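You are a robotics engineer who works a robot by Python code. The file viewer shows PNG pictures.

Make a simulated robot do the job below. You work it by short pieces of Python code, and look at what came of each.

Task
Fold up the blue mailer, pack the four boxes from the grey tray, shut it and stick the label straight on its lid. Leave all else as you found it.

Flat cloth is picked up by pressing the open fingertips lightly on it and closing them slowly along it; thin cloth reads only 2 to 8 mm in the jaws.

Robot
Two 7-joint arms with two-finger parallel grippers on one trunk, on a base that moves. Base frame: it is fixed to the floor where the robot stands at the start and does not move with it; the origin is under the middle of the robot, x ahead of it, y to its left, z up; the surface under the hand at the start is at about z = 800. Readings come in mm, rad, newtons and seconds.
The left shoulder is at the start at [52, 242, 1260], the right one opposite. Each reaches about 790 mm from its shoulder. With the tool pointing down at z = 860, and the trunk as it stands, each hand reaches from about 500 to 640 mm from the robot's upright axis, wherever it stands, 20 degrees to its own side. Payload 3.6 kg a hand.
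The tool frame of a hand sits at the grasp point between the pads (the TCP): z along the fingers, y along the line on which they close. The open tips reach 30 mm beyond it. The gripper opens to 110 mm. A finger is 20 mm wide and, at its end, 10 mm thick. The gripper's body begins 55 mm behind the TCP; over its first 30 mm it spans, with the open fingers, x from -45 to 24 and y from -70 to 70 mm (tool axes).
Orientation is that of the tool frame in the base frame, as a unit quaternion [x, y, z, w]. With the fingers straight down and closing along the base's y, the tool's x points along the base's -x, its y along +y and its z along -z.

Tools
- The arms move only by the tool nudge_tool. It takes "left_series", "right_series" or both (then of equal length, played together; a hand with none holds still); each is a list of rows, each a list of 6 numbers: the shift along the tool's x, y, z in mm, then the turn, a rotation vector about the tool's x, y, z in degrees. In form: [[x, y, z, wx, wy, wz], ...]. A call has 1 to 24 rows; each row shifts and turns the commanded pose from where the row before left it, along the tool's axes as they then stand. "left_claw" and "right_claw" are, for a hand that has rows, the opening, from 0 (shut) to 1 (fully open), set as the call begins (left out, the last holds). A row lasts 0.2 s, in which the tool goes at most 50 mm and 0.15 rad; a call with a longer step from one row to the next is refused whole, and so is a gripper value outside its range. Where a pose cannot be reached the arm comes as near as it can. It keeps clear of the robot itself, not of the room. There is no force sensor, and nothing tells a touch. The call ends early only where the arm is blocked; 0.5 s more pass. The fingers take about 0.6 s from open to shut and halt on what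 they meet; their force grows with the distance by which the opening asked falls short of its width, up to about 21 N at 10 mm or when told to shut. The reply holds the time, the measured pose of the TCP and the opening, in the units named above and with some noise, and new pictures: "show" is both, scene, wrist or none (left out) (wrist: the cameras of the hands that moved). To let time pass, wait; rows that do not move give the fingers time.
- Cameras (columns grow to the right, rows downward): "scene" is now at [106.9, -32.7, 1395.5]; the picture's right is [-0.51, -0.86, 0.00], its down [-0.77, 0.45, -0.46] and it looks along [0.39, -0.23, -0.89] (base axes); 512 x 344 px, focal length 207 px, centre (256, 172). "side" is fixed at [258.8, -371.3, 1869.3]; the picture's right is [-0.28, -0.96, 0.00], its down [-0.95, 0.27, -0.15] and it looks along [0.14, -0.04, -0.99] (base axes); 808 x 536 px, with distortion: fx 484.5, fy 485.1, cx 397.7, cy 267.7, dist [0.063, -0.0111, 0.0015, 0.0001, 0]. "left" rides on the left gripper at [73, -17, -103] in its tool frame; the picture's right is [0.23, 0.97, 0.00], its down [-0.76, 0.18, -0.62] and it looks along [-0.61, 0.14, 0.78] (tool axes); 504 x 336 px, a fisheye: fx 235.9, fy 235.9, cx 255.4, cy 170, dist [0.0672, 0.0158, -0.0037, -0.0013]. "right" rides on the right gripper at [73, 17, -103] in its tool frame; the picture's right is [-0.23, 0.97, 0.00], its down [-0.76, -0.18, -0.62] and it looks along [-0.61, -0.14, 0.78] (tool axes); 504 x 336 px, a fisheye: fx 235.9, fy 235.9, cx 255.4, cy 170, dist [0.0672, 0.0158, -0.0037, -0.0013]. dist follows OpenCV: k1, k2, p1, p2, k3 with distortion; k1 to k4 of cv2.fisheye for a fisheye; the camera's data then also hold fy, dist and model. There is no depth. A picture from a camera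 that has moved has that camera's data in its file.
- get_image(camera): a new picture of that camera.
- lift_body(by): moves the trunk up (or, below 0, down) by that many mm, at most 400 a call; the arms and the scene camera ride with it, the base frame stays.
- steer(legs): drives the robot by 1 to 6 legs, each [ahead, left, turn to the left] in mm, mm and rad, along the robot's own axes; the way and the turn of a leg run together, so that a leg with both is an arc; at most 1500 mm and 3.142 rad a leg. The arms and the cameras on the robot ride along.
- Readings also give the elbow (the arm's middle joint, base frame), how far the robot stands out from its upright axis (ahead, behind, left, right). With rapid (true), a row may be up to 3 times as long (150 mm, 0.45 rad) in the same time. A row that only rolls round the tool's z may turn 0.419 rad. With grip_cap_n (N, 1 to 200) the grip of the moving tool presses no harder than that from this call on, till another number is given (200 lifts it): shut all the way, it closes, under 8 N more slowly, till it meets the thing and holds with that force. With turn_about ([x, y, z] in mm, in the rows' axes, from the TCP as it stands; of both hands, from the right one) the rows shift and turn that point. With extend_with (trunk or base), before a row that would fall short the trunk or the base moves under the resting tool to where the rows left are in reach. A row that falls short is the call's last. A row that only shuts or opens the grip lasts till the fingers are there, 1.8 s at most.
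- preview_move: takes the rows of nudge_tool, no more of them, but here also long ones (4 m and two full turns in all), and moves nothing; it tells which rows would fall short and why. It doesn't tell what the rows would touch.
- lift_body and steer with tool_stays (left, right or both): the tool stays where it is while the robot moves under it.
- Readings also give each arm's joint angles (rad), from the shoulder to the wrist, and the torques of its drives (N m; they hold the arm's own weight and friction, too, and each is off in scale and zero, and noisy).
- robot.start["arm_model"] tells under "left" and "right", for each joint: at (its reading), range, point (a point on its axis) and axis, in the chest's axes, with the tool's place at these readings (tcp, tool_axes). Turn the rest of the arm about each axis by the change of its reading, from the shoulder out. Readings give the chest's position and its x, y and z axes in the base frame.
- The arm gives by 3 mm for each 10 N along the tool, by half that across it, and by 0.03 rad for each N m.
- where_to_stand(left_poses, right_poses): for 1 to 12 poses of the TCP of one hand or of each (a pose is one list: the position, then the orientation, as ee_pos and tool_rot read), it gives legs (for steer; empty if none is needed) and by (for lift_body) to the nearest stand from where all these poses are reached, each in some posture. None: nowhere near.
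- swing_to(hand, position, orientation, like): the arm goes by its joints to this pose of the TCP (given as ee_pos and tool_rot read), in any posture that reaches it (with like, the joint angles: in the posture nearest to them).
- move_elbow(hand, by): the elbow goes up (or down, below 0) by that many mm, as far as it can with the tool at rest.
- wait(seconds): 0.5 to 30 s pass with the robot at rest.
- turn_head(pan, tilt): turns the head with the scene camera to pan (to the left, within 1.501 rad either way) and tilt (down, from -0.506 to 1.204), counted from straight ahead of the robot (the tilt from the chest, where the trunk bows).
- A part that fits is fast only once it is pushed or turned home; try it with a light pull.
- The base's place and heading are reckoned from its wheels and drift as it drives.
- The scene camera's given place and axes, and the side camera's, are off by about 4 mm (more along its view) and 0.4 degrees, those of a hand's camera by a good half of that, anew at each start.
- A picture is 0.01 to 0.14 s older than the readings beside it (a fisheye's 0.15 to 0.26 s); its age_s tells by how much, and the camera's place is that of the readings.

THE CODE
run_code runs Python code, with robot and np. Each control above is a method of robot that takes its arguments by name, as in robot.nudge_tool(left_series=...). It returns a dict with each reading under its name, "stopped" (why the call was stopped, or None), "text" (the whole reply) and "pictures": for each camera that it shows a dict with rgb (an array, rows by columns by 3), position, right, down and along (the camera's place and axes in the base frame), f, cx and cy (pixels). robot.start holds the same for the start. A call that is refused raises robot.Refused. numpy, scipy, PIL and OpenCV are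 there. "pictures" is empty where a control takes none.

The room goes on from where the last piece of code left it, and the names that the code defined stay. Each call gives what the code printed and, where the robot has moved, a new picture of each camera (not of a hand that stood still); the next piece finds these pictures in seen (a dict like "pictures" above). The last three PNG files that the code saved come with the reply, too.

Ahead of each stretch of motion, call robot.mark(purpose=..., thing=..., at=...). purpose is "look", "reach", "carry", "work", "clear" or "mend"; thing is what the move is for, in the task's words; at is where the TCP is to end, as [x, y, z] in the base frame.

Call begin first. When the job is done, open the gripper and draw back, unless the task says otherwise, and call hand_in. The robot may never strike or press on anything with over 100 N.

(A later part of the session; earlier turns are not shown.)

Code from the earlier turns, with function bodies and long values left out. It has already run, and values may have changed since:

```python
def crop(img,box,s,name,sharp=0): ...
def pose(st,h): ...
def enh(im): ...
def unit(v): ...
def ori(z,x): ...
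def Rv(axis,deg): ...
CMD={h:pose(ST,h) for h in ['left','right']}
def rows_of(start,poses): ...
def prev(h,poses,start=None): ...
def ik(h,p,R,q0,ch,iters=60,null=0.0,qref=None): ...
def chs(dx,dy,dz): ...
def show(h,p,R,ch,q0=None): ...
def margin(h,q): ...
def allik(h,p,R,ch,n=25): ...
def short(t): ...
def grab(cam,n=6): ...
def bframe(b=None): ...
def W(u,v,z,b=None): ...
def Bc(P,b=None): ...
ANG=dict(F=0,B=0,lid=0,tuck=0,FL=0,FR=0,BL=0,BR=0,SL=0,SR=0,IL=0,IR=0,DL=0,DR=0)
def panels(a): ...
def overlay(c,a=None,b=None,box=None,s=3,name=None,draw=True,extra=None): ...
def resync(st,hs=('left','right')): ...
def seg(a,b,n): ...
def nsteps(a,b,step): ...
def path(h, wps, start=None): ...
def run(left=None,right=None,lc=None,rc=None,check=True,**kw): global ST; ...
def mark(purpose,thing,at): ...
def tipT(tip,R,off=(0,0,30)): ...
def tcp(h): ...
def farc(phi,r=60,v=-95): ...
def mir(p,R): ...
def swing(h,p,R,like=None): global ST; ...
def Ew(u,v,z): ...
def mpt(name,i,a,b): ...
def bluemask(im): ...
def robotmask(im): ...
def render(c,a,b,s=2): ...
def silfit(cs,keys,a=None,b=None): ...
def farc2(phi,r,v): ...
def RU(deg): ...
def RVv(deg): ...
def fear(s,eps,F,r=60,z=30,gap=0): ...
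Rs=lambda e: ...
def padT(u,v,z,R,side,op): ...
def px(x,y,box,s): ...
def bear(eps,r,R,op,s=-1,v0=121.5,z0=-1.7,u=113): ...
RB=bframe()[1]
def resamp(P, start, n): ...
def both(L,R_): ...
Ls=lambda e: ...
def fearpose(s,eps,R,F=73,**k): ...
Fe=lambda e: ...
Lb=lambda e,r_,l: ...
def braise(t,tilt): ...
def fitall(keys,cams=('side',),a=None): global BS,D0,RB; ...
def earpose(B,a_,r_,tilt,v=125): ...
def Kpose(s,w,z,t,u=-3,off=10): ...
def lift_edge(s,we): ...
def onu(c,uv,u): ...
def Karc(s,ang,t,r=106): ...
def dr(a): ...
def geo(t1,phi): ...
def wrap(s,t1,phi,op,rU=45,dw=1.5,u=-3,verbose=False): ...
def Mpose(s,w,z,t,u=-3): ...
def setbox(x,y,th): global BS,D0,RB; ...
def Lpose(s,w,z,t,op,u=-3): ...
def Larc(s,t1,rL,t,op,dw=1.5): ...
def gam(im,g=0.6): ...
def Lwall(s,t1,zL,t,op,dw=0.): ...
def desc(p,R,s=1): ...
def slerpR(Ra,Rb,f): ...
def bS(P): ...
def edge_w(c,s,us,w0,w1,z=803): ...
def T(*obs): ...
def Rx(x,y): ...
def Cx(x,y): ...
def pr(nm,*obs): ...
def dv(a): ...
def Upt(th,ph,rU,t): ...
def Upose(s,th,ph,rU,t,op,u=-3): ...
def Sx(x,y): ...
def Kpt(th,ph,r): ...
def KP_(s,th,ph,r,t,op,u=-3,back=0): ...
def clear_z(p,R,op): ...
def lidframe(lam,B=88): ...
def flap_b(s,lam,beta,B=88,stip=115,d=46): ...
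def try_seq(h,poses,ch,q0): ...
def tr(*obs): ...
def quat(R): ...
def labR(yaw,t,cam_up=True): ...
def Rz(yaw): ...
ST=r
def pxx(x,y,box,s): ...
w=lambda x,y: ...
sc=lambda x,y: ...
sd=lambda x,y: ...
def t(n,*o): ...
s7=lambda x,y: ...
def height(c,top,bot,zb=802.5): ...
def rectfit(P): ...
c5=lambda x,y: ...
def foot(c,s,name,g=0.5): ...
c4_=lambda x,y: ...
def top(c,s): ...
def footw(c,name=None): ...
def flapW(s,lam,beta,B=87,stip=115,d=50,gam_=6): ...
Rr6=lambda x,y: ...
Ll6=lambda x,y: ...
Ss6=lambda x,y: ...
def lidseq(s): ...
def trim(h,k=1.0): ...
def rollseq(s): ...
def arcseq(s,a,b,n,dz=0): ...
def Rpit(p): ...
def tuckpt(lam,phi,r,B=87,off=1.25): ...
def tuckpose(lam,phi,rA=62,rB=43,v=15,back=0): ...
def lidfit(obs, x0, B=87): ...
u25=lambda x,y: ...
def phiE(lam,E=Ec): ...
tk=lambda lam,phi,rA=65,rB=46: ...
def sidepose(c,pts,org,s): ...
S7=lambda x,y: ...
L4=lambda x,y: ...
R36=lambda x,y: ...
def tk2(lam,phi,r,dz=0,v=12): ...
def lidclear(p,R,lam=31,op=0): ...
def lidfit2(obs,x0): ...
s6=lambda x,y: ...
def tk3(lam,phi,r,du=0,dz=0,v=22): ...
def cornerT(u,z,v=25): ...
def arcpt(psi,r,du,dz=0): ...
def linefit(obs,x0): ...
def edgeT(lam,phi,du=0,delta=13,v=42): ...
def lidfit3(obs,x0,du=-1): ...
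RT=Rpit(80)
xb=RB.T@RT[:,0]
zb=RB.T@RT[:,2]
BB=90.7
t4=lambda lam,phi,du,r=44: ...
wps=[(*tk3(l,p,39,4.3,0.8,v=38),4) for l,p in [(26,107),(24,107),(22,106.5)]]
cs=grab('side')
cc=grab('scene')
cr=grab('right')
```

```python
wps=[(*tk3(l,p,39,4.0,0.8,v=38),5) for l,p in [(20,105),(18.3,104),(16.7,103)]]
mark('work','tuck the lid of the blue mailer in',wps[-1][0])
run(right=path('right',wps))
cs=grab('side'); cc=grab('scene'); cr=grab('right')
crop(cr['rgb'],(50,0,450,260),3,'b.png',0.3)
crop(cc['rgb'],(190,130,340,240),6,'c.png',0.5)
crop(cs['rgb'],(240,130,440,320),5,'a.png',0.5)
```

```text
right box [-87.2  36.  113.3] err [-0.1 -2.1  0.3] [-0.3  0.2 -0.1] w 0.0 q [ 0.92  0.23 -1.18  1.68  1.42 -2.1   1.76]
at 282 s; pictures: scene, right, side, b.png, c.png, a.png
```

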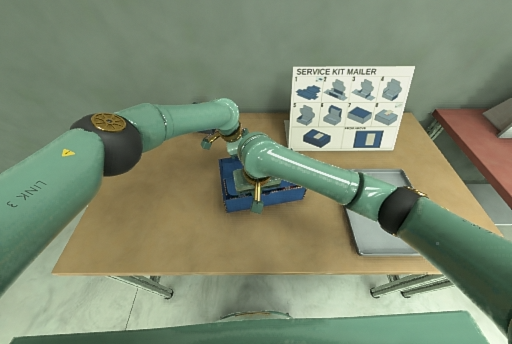

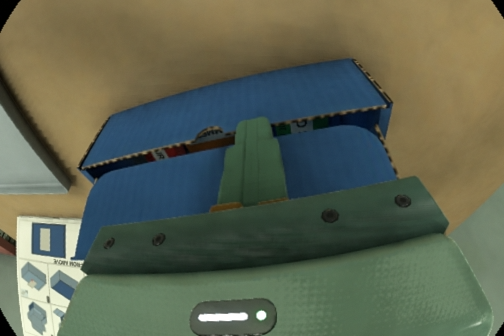

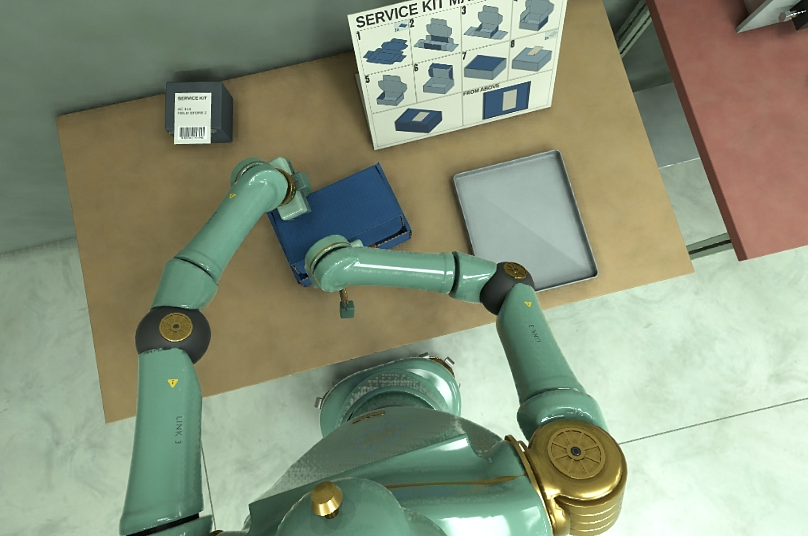

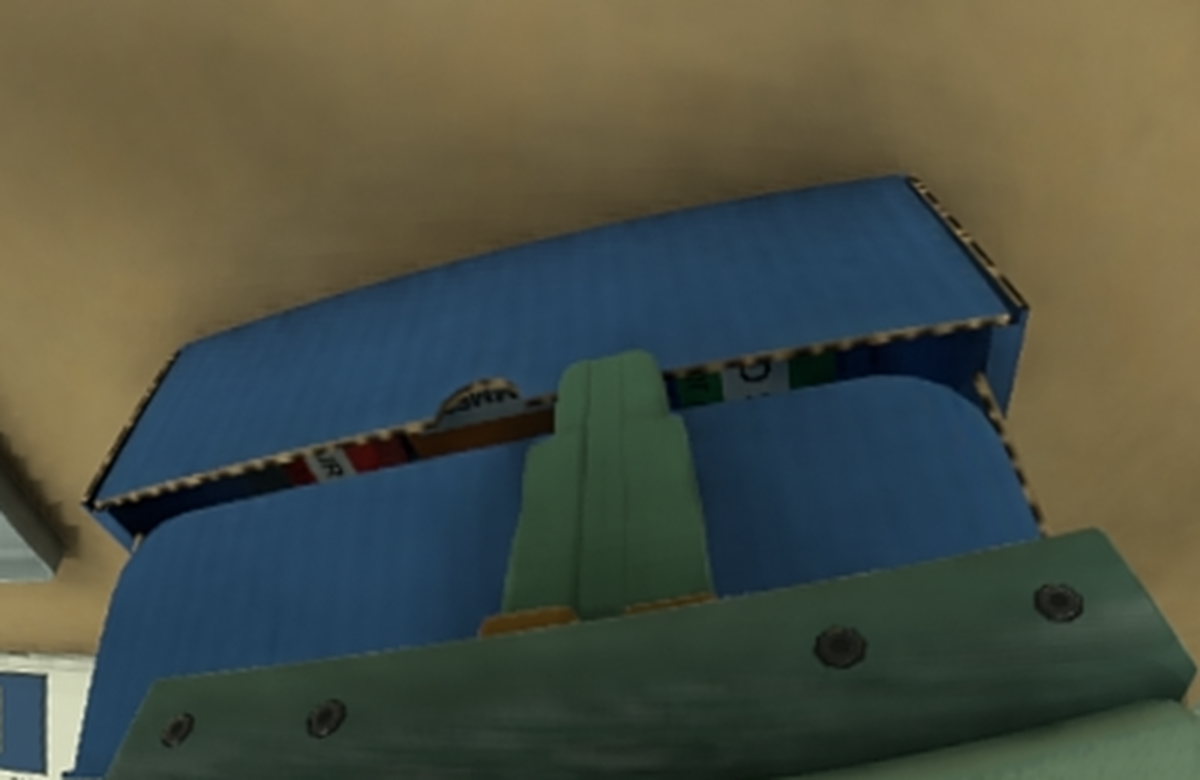

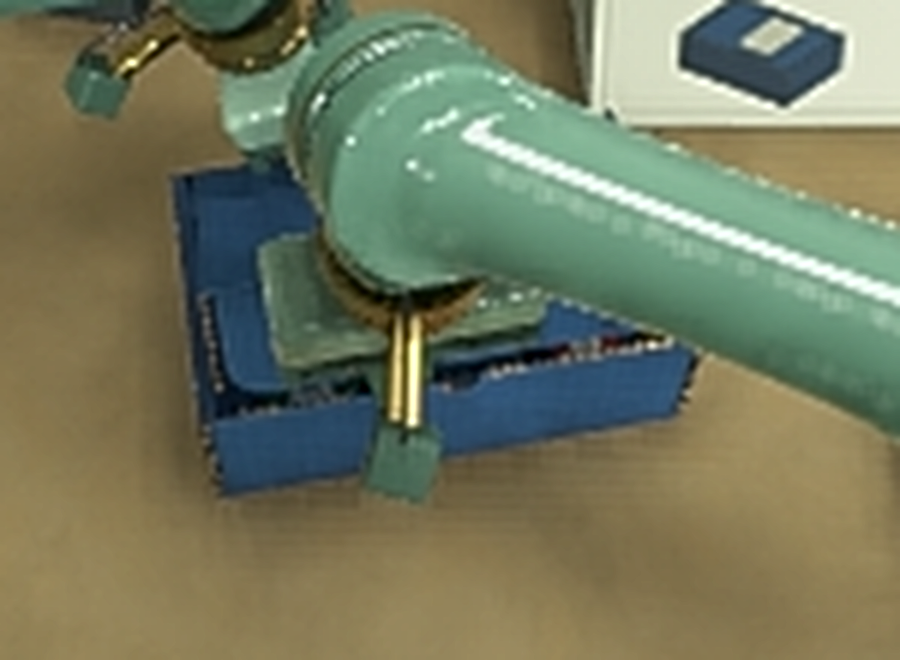

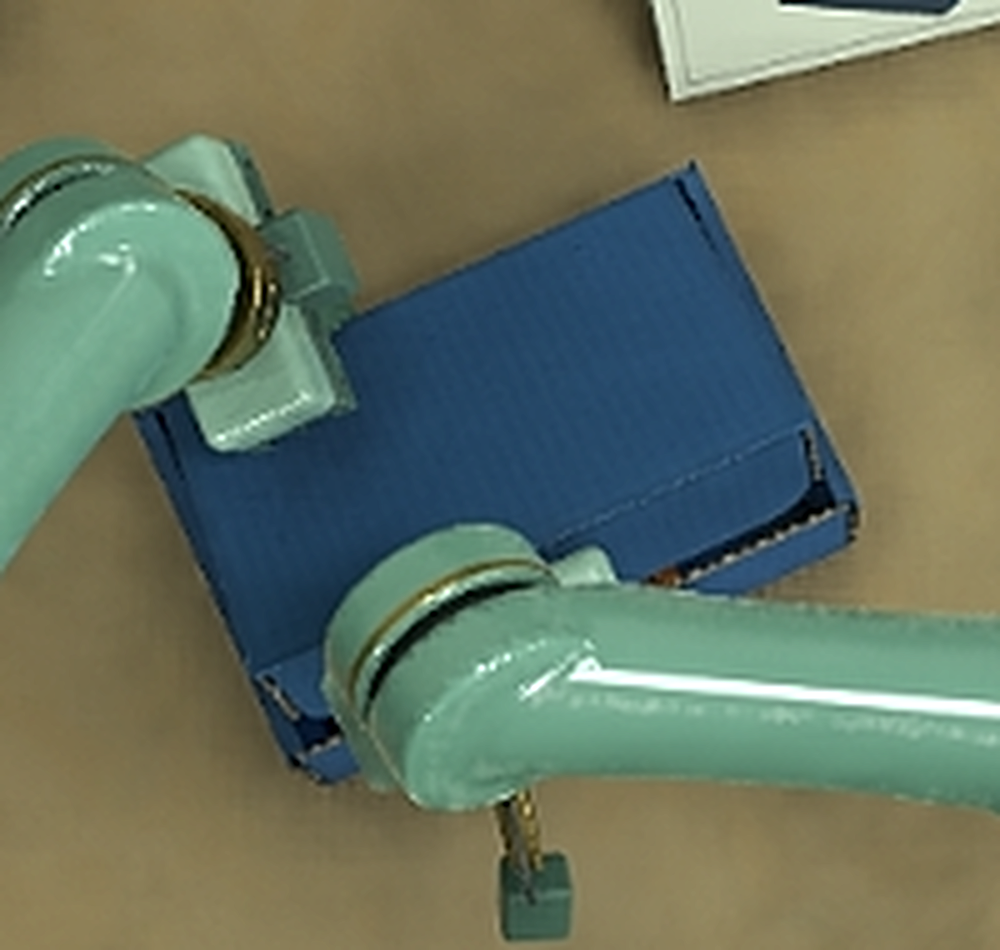

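```python
cl=grab('left')
for lam,phi in [(28,107)]:
    ANG['lid']=180-90-lam; ANG['tuck']=phi
    overlay(cs,box=(240,130,440,320),s=5,name='a.png')
    overlay(cr,box=(50,0,450,300),s=3,name='b.png')
crop(cl['rgb'],(0,0,504,336),2,'c.png',0.3)
print(ST['text'])
```

```text
clock: 281.5
left_ee_pos: [613.1, -265.9, 892.6]
left_tool_rot: [0.665, 0.731, -0.028, 0.15]
left_gripper_width: 0.0
left_joint angles: [1.477, -0.035, -2.075, 0.656, 2.231, -0.972, -0.613]
left_joint torques: [16.58, -1.24, 3.6, -1.87, 0.51, -0.2, -0.12]
left_elbow: [354.5, -78.6, 1190.4]
right_ee_pos: [438.6, -304.1, 914.3]
right_tool_rot: [-0.081, 0.993, 0.005, 0.085]
right_gripper_width: 0.0
right_joint angles: [0.922, 0.227, -1.18, 1.676, 1.424, -2.098, 1.756]
right_joint torques: [15.01, -0.73, 5.27, 3.62, -0.55, 0.0, 0.07]
right_elbow: [289.0, -567.6, 1057.6]
right joints allow a turn about the tool's z of: [1.571, -4.712]
trunk travel left (down, up): [-374.0, 389.0]
robot x, y, heading: [1.7, -284.2, 0.004]
stands out: [660.0, 310.0, 304.0, 351.0]
chest position: [32.4, -285.1, 1261.3]
chest axes: [[0.996, 0.0038, -0.0894], [-0.0038, 1.0, 0.0], [0.0894, 0.0004, 0.996]]
head pan, tilt: [-0.052, 0.92]
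at 282 s; pictures: a.png, b.png, c.png
```

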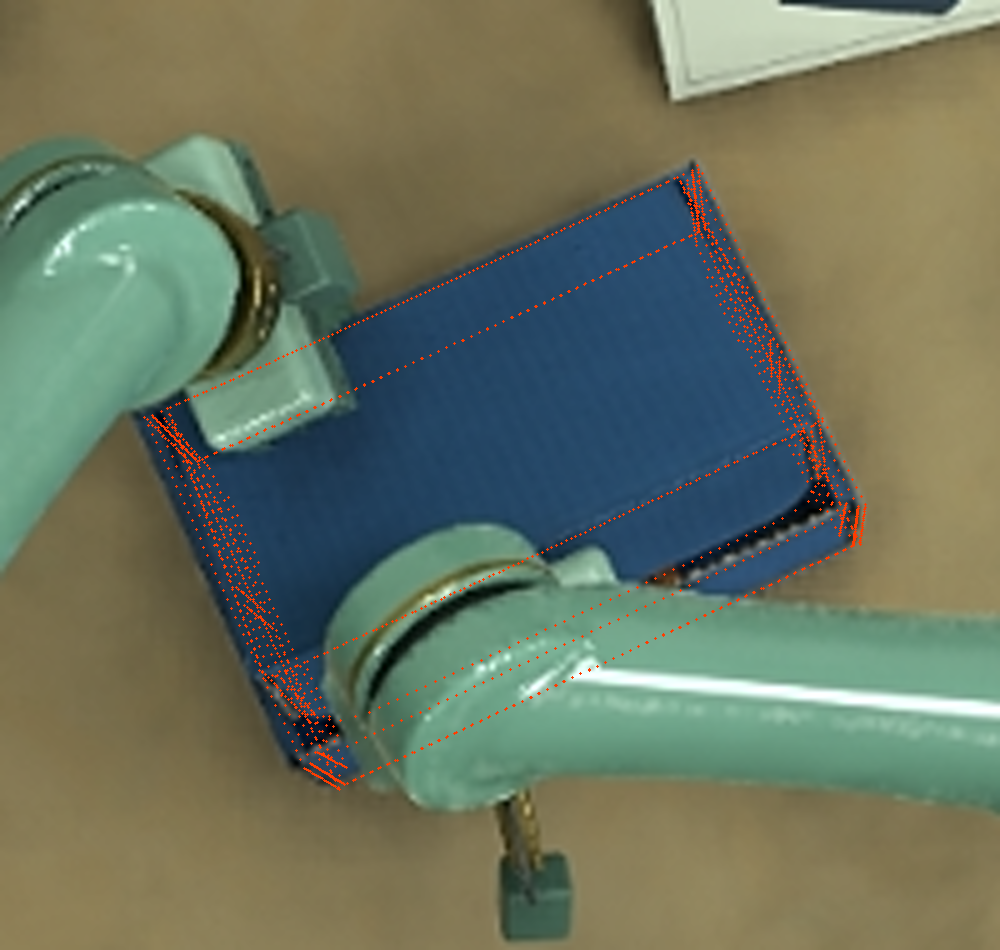

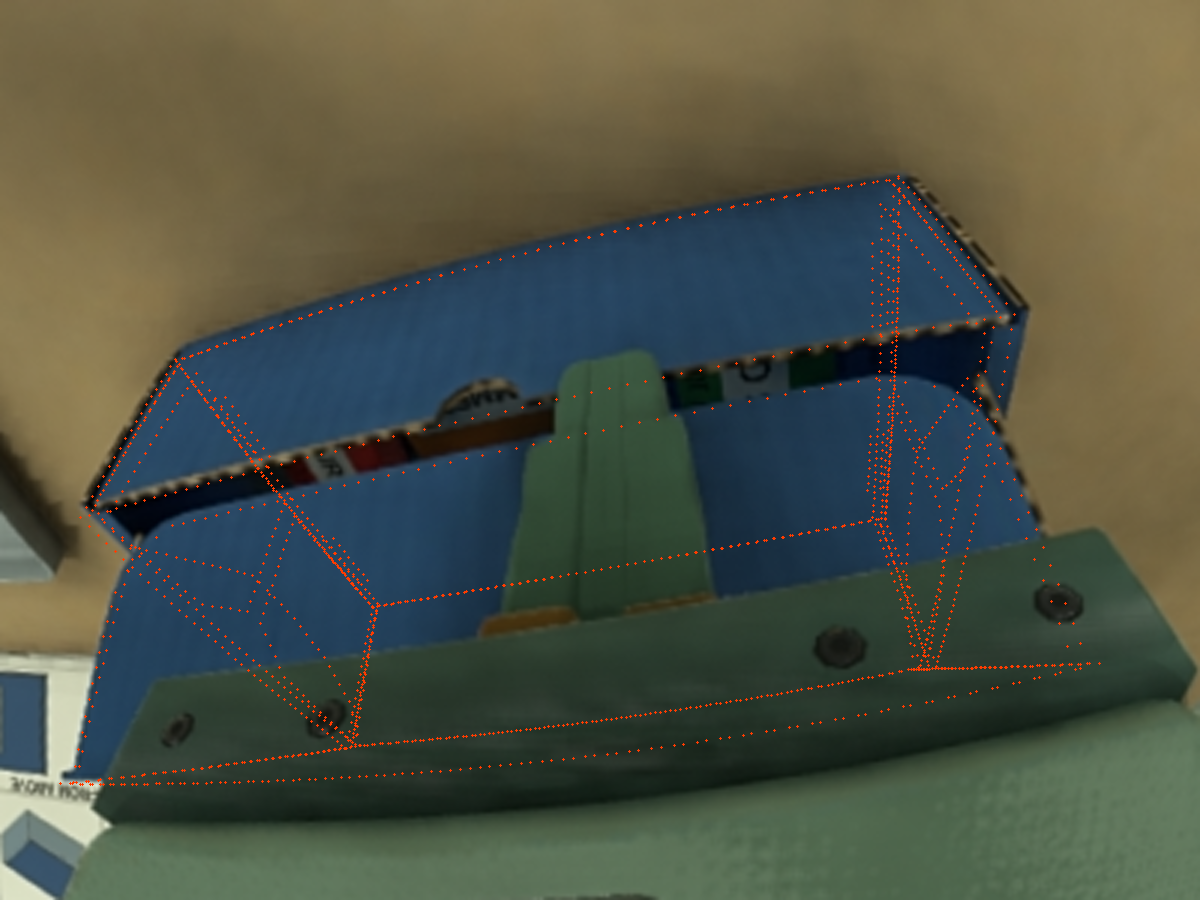

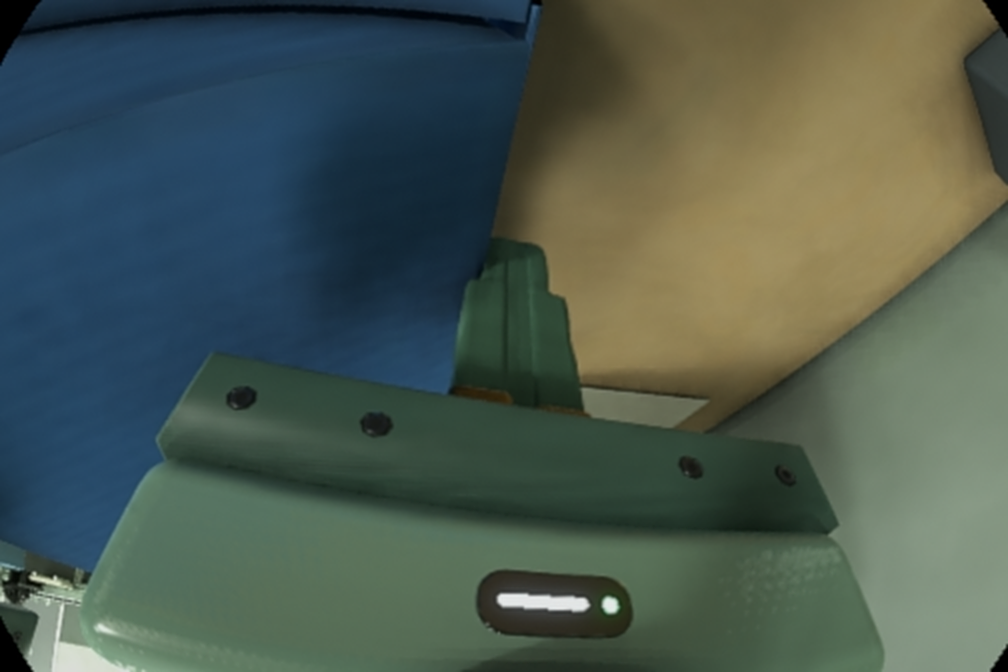

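```python
def lamc(p,R):
    pts=[(x,y,z) for x in np.linspace(-45,24,4) for y in (-70,) for z in(-55,-85)]
    out=[]
    for q in pts:
        b=Bc(p+R@np.array(q)); out.append((np.degrees(np.arctan2(b[2]-78.5,82-b[0])),b))
    a,b=min(out,key=lambda t:t[0]); return round(a,1),b.round(1)
pL,RL_=CMD['left']; pm,Rm=pose(ST,'left')
print(lamc(pm,Rm), Bc(pm+Rm@[0,0,30]).round(1),Bc(pL+RL_@[0,0,30]).round(1))
H0=W(83,36,78)
def leanL(d):
    Q=Rv(RB[:,1],-d); return H0+Q@(pL-H0),Q@RL_
for d in (5,10,13,16,20):
    p,R=leanL(d); print(d,lamc(p,R),Bc(p+R@[0,0,30]).round(1),Bc(p+R@[73,-17,-103]).round(1))
P=[leanL(d) for d in np.arange(2,21,2)]
print(robot.preview_move(left_series=rows_of(CMD['left'],P))['text'])
# measure lid
print(RB)
crop(cs['rgb'],(350,190,430,260),12,'a.png',0.5)
crop(cc['rgb'],(215,165,315,220),10,'c.png',0.5)
```

```text
(np.float64(36.4), array([ 16.6,  86.2, 126.8])) [95.4 37.  63. ] [93.4 36.2 63. ]
5 (np.float64(30.9), array([ 11. ,  85.8, 120.9])) [94.7 36.2 64. ] [ 57.5 142.9 166.7]
10 (np.float64(25.8), array([  7.6,  85.8, 114.5])) [95.9 36.2 65. ] [ 49.9 142.9 164.1]
13 (np.float64(22.7), array([  5.8,  85.8, 110.5])) [96.5 36.2 65.7] [ 45.4 142.9 162.3]
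16 (np.float64(19.7), array([  4.2,  85.8, 106.4])) [97.2 36.2 66.5] [ 41.1 142.9 160.2]
20 (np.float64(15.7), array([  2.4,  85.8, 100.8])) [97.9 36.2 67.5] [ 35.4 142.9 157.1]
every row is in reach
[[ 0.98647221 -0.16392859  0.        ]
 [ 0.16392859  0.98647221  0.        ]
 [ 0.          0.          1.        ]]
at 282 s; pictures: scene, side, a.png, c.png
```

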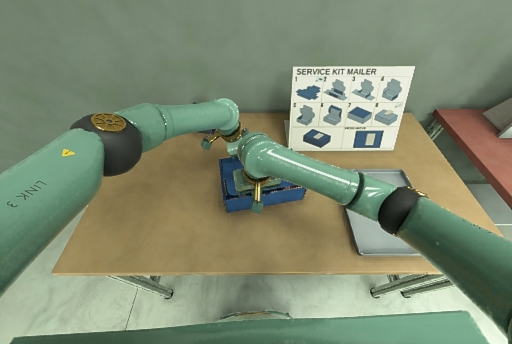

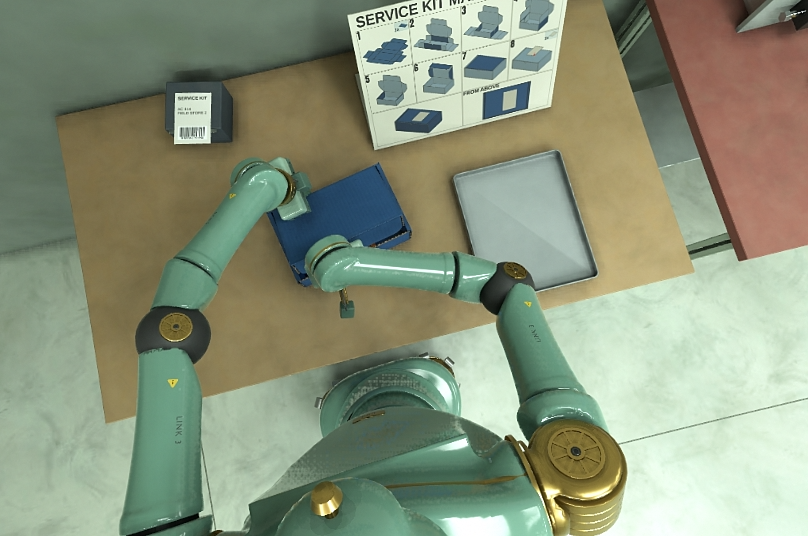

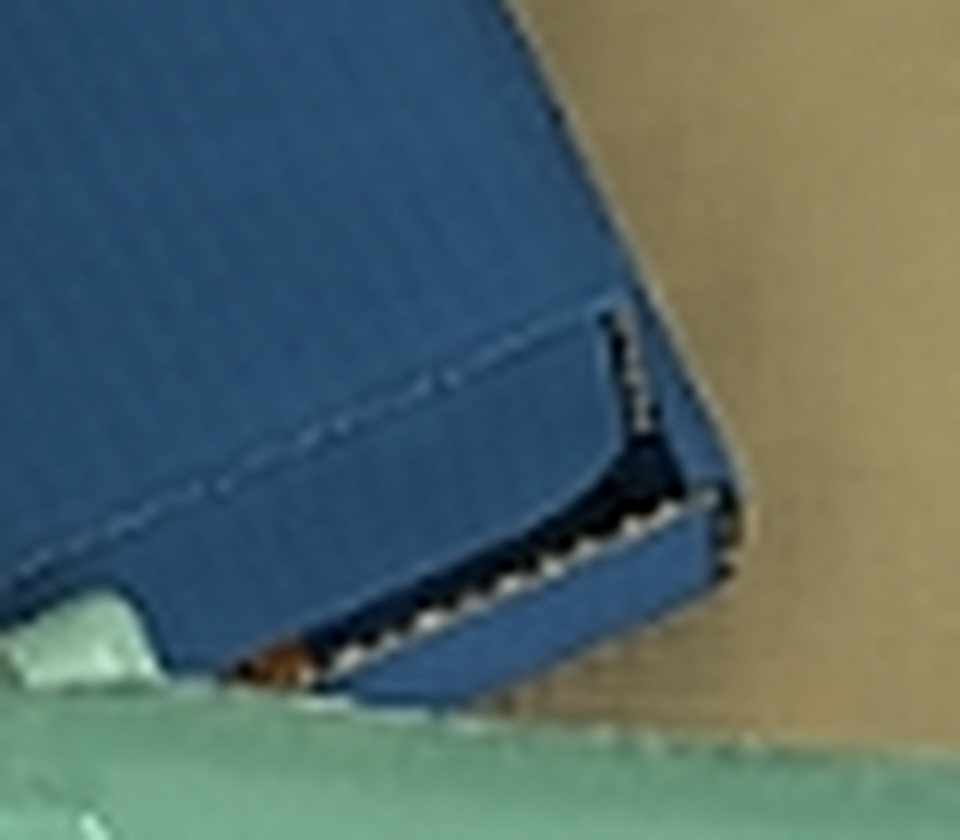

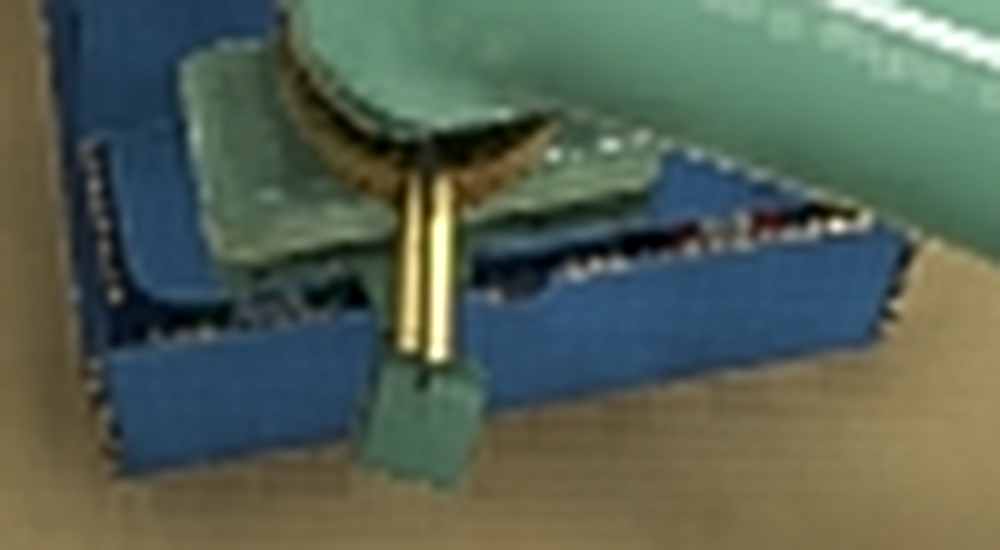

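```python
P=[leanL(d) for d in (3,6,8,9.5,11,12.5,14)]
mark('work','press the lid of the blue mailer down',P[-1][0])
run(left=P)
print(Bc(pose(ST,'right')[0]).round(1), (pose(ST,'right')[0]-CMD['right'][0]).round(1))
cs=grab('side'); cc=grab('scene'); cr=grab('right')
ANG['lid']=180-90-22; ANG['tuck']=106
overlay(cr,box=(50,0,450,300),s=3,name='b.png')
crop(cs['rgb'],(240,130,440,320),5,'a.png',0.5)
crop(cc['rgb'],(215,145,315,220),10,'c.png',0.5)
print(lamc(*pose(ST,'left')))
```

```text
left box [86.1 46.  91.4] err [-0.   1.8 -1.4] [ 0.1  0.1 -0.1] w 0.0 q [ 1.56  0.05 -2.19  1.02  1.66 -0.69 -0.17]
[-87.3  36.  113.6] [-0.2 -2.1  0.6]
(np.float64(21.1), array([  5.6,  87.7, 107.9]))
at 283 s; pictures: scene, left, side, b.png, a.png, c.png
```

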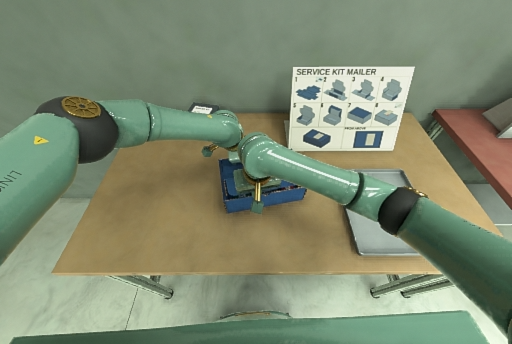

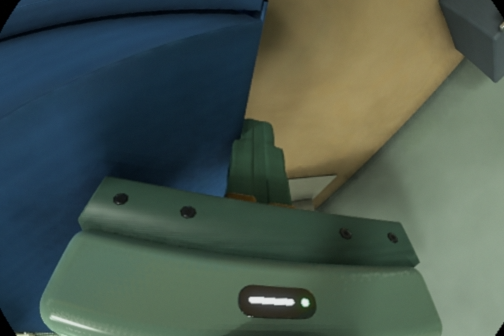

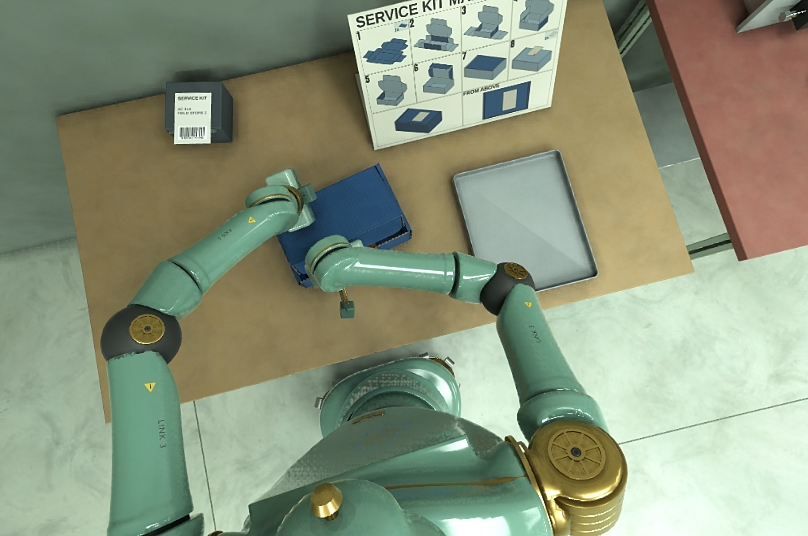

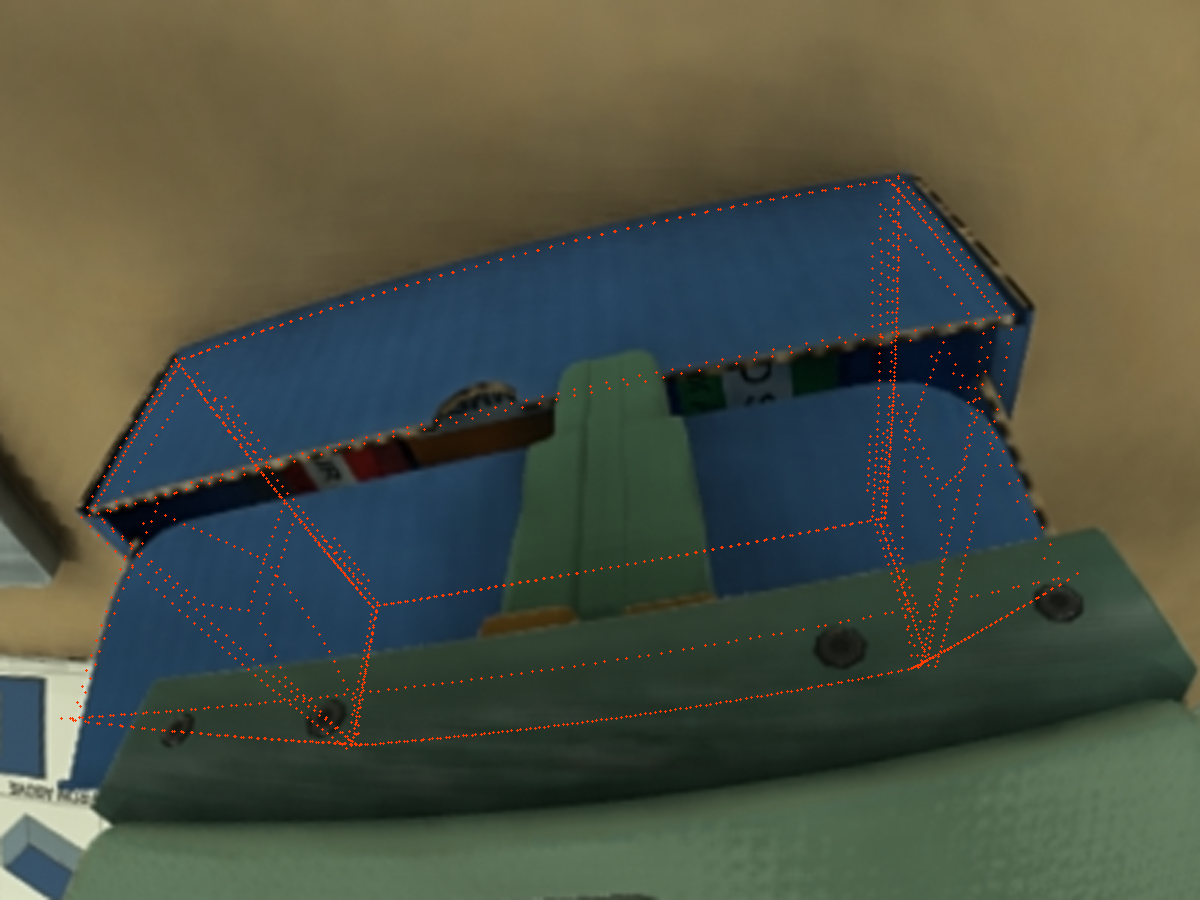

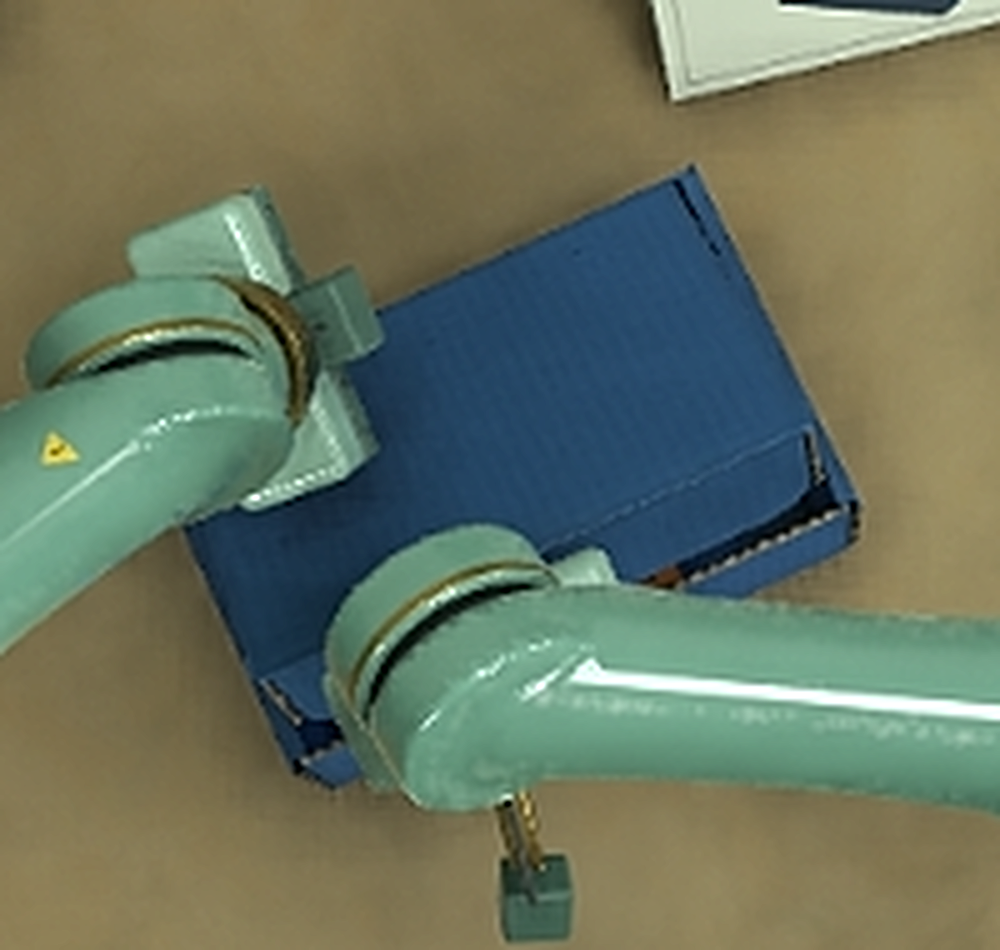

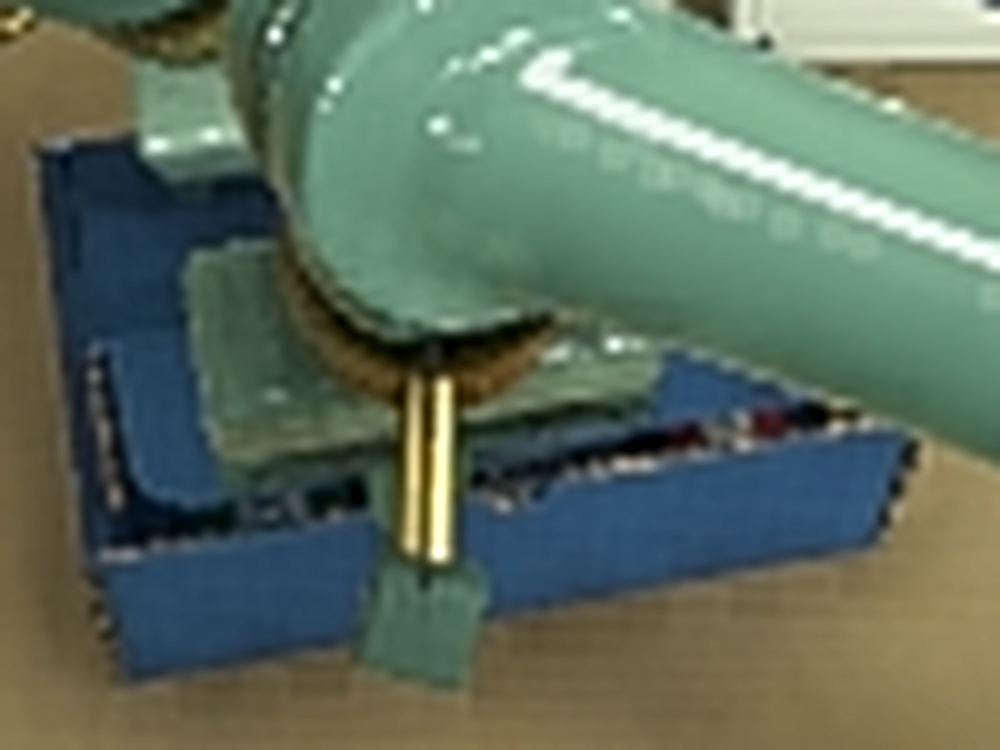

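```python
pm,Rm=pose(ST,'left')
ex=[np.array([pm+Rm@np.array([x,y,z]) for x,y in [(-45,-70),(24,-70),(24,70),(-45,70)]]) for z in (-55,-85)]
overlay(cs,box=(260,150,340,240),s=11,name='a.png',draw=False,extra=ex)
overlay(cc,box=(205,125,275,185),s=14,name='c.png',draw=False,extra=ex)
cl=grab('left'); ANG['lid']=180-90-28
overlay(dict(cl,rgb=gam(cl['rgb'],0.6) if callable(gam) else cl['rgb']),s=2,name='b.png',draw=False,extra=ex)
```

```text
at 283 s; pictures: a.png, c.png, b.png
```

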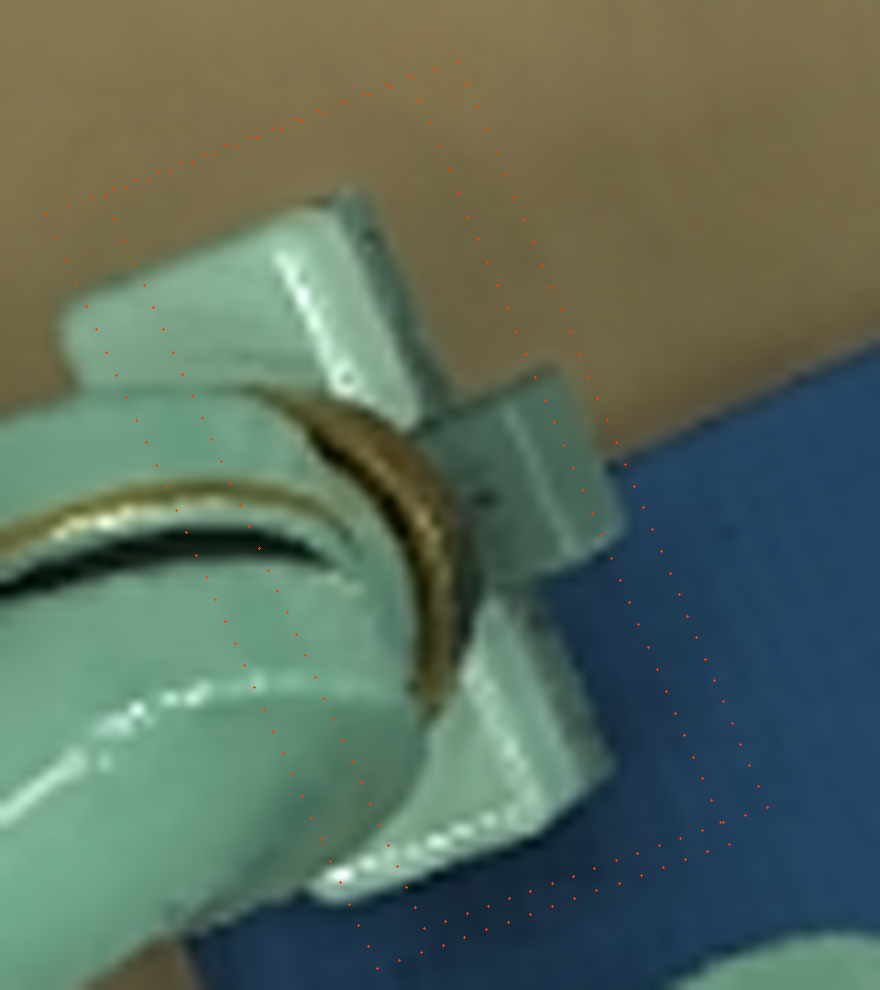

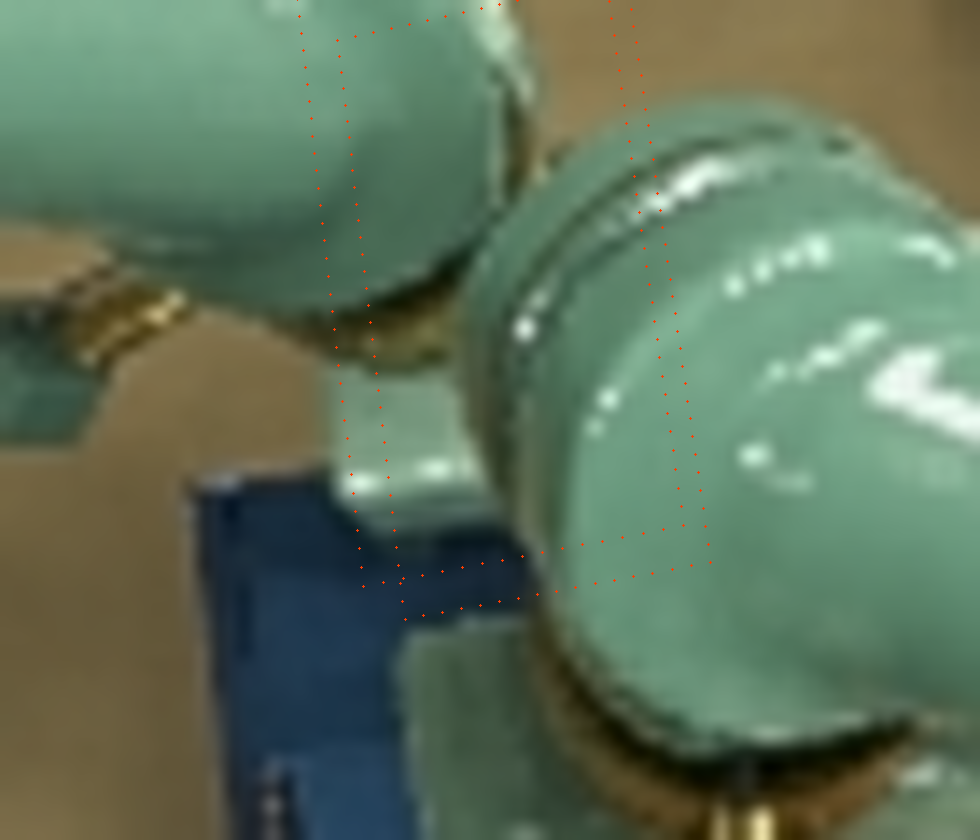

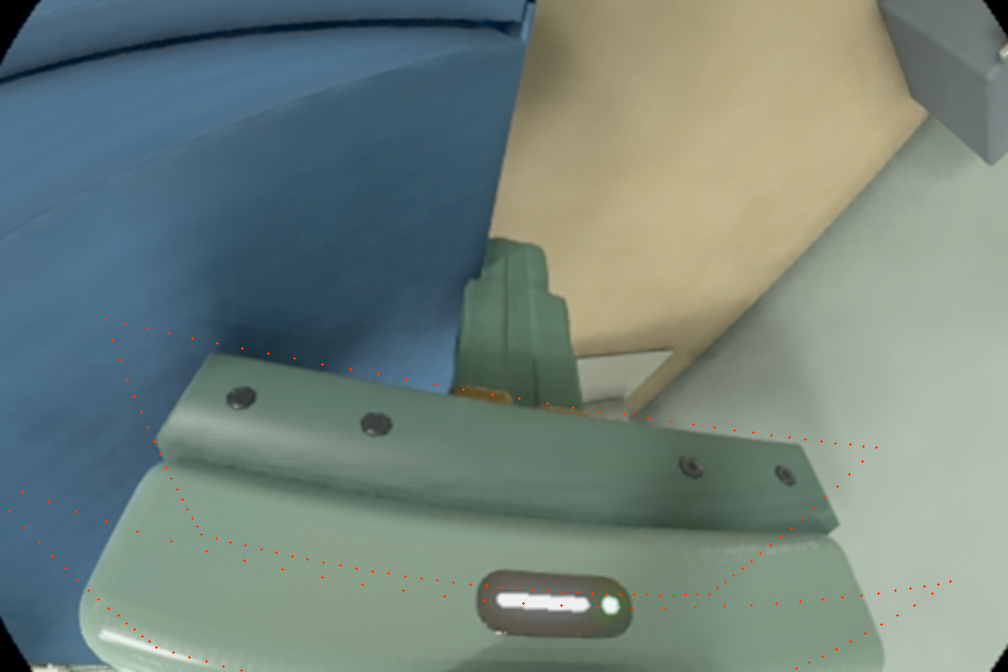

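```python
def lamc(p,R):
    pts=[(24,-53,-55),(-24,-53,-55),(24,-56,-70)]
    out=[]
    for q in pts:
        b=Bc(p+R@np.array(q)); out.append((np.degrees(np.arctan2(b[2]-78.5,81-b[0])),b))
    a,b=min(out,key=lambda t:t[0]); return round(float(a),1),b.round(1)
print(lamc(pm,Rm))
def leanL(d,du=0,dz=0):
    Q=Rv(RB[:,1],-d); return H0+Q@(pL-H0)+RB@[du,0,dz],Q@RL_
for d in (14,16,18,20,22,24,26):
    p,R=leanL(d,1); print(d,lamc(p,R),Bc(p+R@[0,0,30]).round(1),Bc(p+R@[73,-17,-103]).round(1), Bc(p+R@[0,0,-220]).round(0))
print(Bc(CMD['right'][0]+RT@[0,0,-220]))
P=[leanL(d,1) for d in np.arange(16,27,2)]
print(robot.preview_move(left_series=rows_of(CMD['left'],P))['text'])
```

```text
(31.1, array([ 21.2,  86.8, 114.6]))
14 (32.2, array([ 21.8,  84.9, 115.7])) [97.8 36.2 66. ] [ 45.  142.9 161.6] [  7. 103. 289.]
16 (30.1, array([ 20.5,  84.9, 113.6])) [98.2 36.2 66.5] [ 42.1 142.9 160.2] [ -0. 103. 286.]
18 (28.0, array([ 19.3,  84.9, 111.3])) [98.6 36.2 67. ] [ 39.2 142.9 158.7] [ -8. 103. 283.]
20 (25.9, array([ 18.2,  84.9, 109. ])) [98.9 36.2 67.5] [ 36.4 142.9 157.1] [-15. 103. 280.]
22 (23.9, array([ 17.2,  84.9, 106.7])) [99.3 36.2 68. ] [ 33.7 142.9 155.4] [-22. 103. 276.]
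24 (21.8, array([ 16.2,  84.9, 104.4])) [99.6 36.2 68.5] [ 31.  142.9 153.6] [-29. 103. 273.]
26 (19.7, array([ 15.3,  84.9, 102. ])) [100.   36.2  69.1] [ 28.4 142.9 151.7] [-35. 103. 268.]
[-124.94893471   38.          329.64247083]
every row is in reach
at 283 s; pictures: scene, side
```

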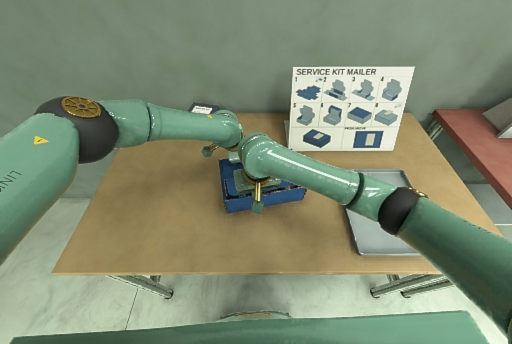

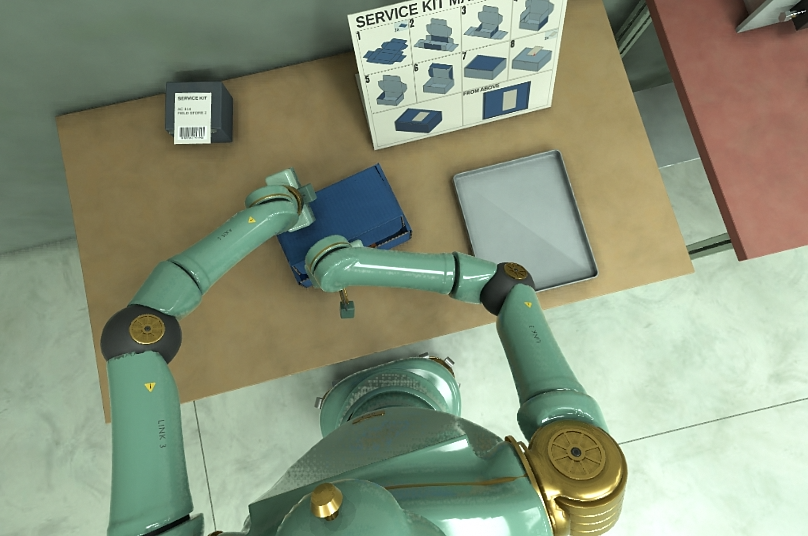

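```python
def leanL2(d,du,ds):
    p,R=leanL(d,du); return p+ds*R[:,2],R
P=[leanL2(*a) for a in [(16,0.4,0),(17.5,0.8,0.3),(19,1,0.7),(20.3,1,1.1),(21.6,1,1.5),(23,1,2)]]
mark('work','press the lid of the blue mailer down',P[-1][0])
run(left=P)
print(Bc(pose(ST,'right')[0]).round(1), (pose(ST,'right')[0]-CMD['right'][0]).round(1))
cs=grab('side'); cc=grab('scene'); cr=grab('right')
ANG['lid']=180-90-22; ANG['tuck']=106
overlay(cr,box=(50,0,450,300),s=3,name='b.png')
crop(cs['rgb'],(240,130,440,320),5,'a.png',0.5)
crop(cc['rgb'],(215,145,315,220),10,'c.png',0.5)
print(lamc(*pose(ST,'left')))
```

```text
left box [85.8 45.2 92.3] err [0.  1.5 0.9] [ 0.   0.3 -0.2] w 0.0 q [ 1.55  0.1  -2.14  1.15  1.23 -0.74  0.18]
[-87.7  36.  113.8] [-0.6 -2.2  0.8]
(23.0, array([ 18.1,  86. , 105.2]))
at 285 s; pictures: scene, left, side, b.png, a.png, c.png
```

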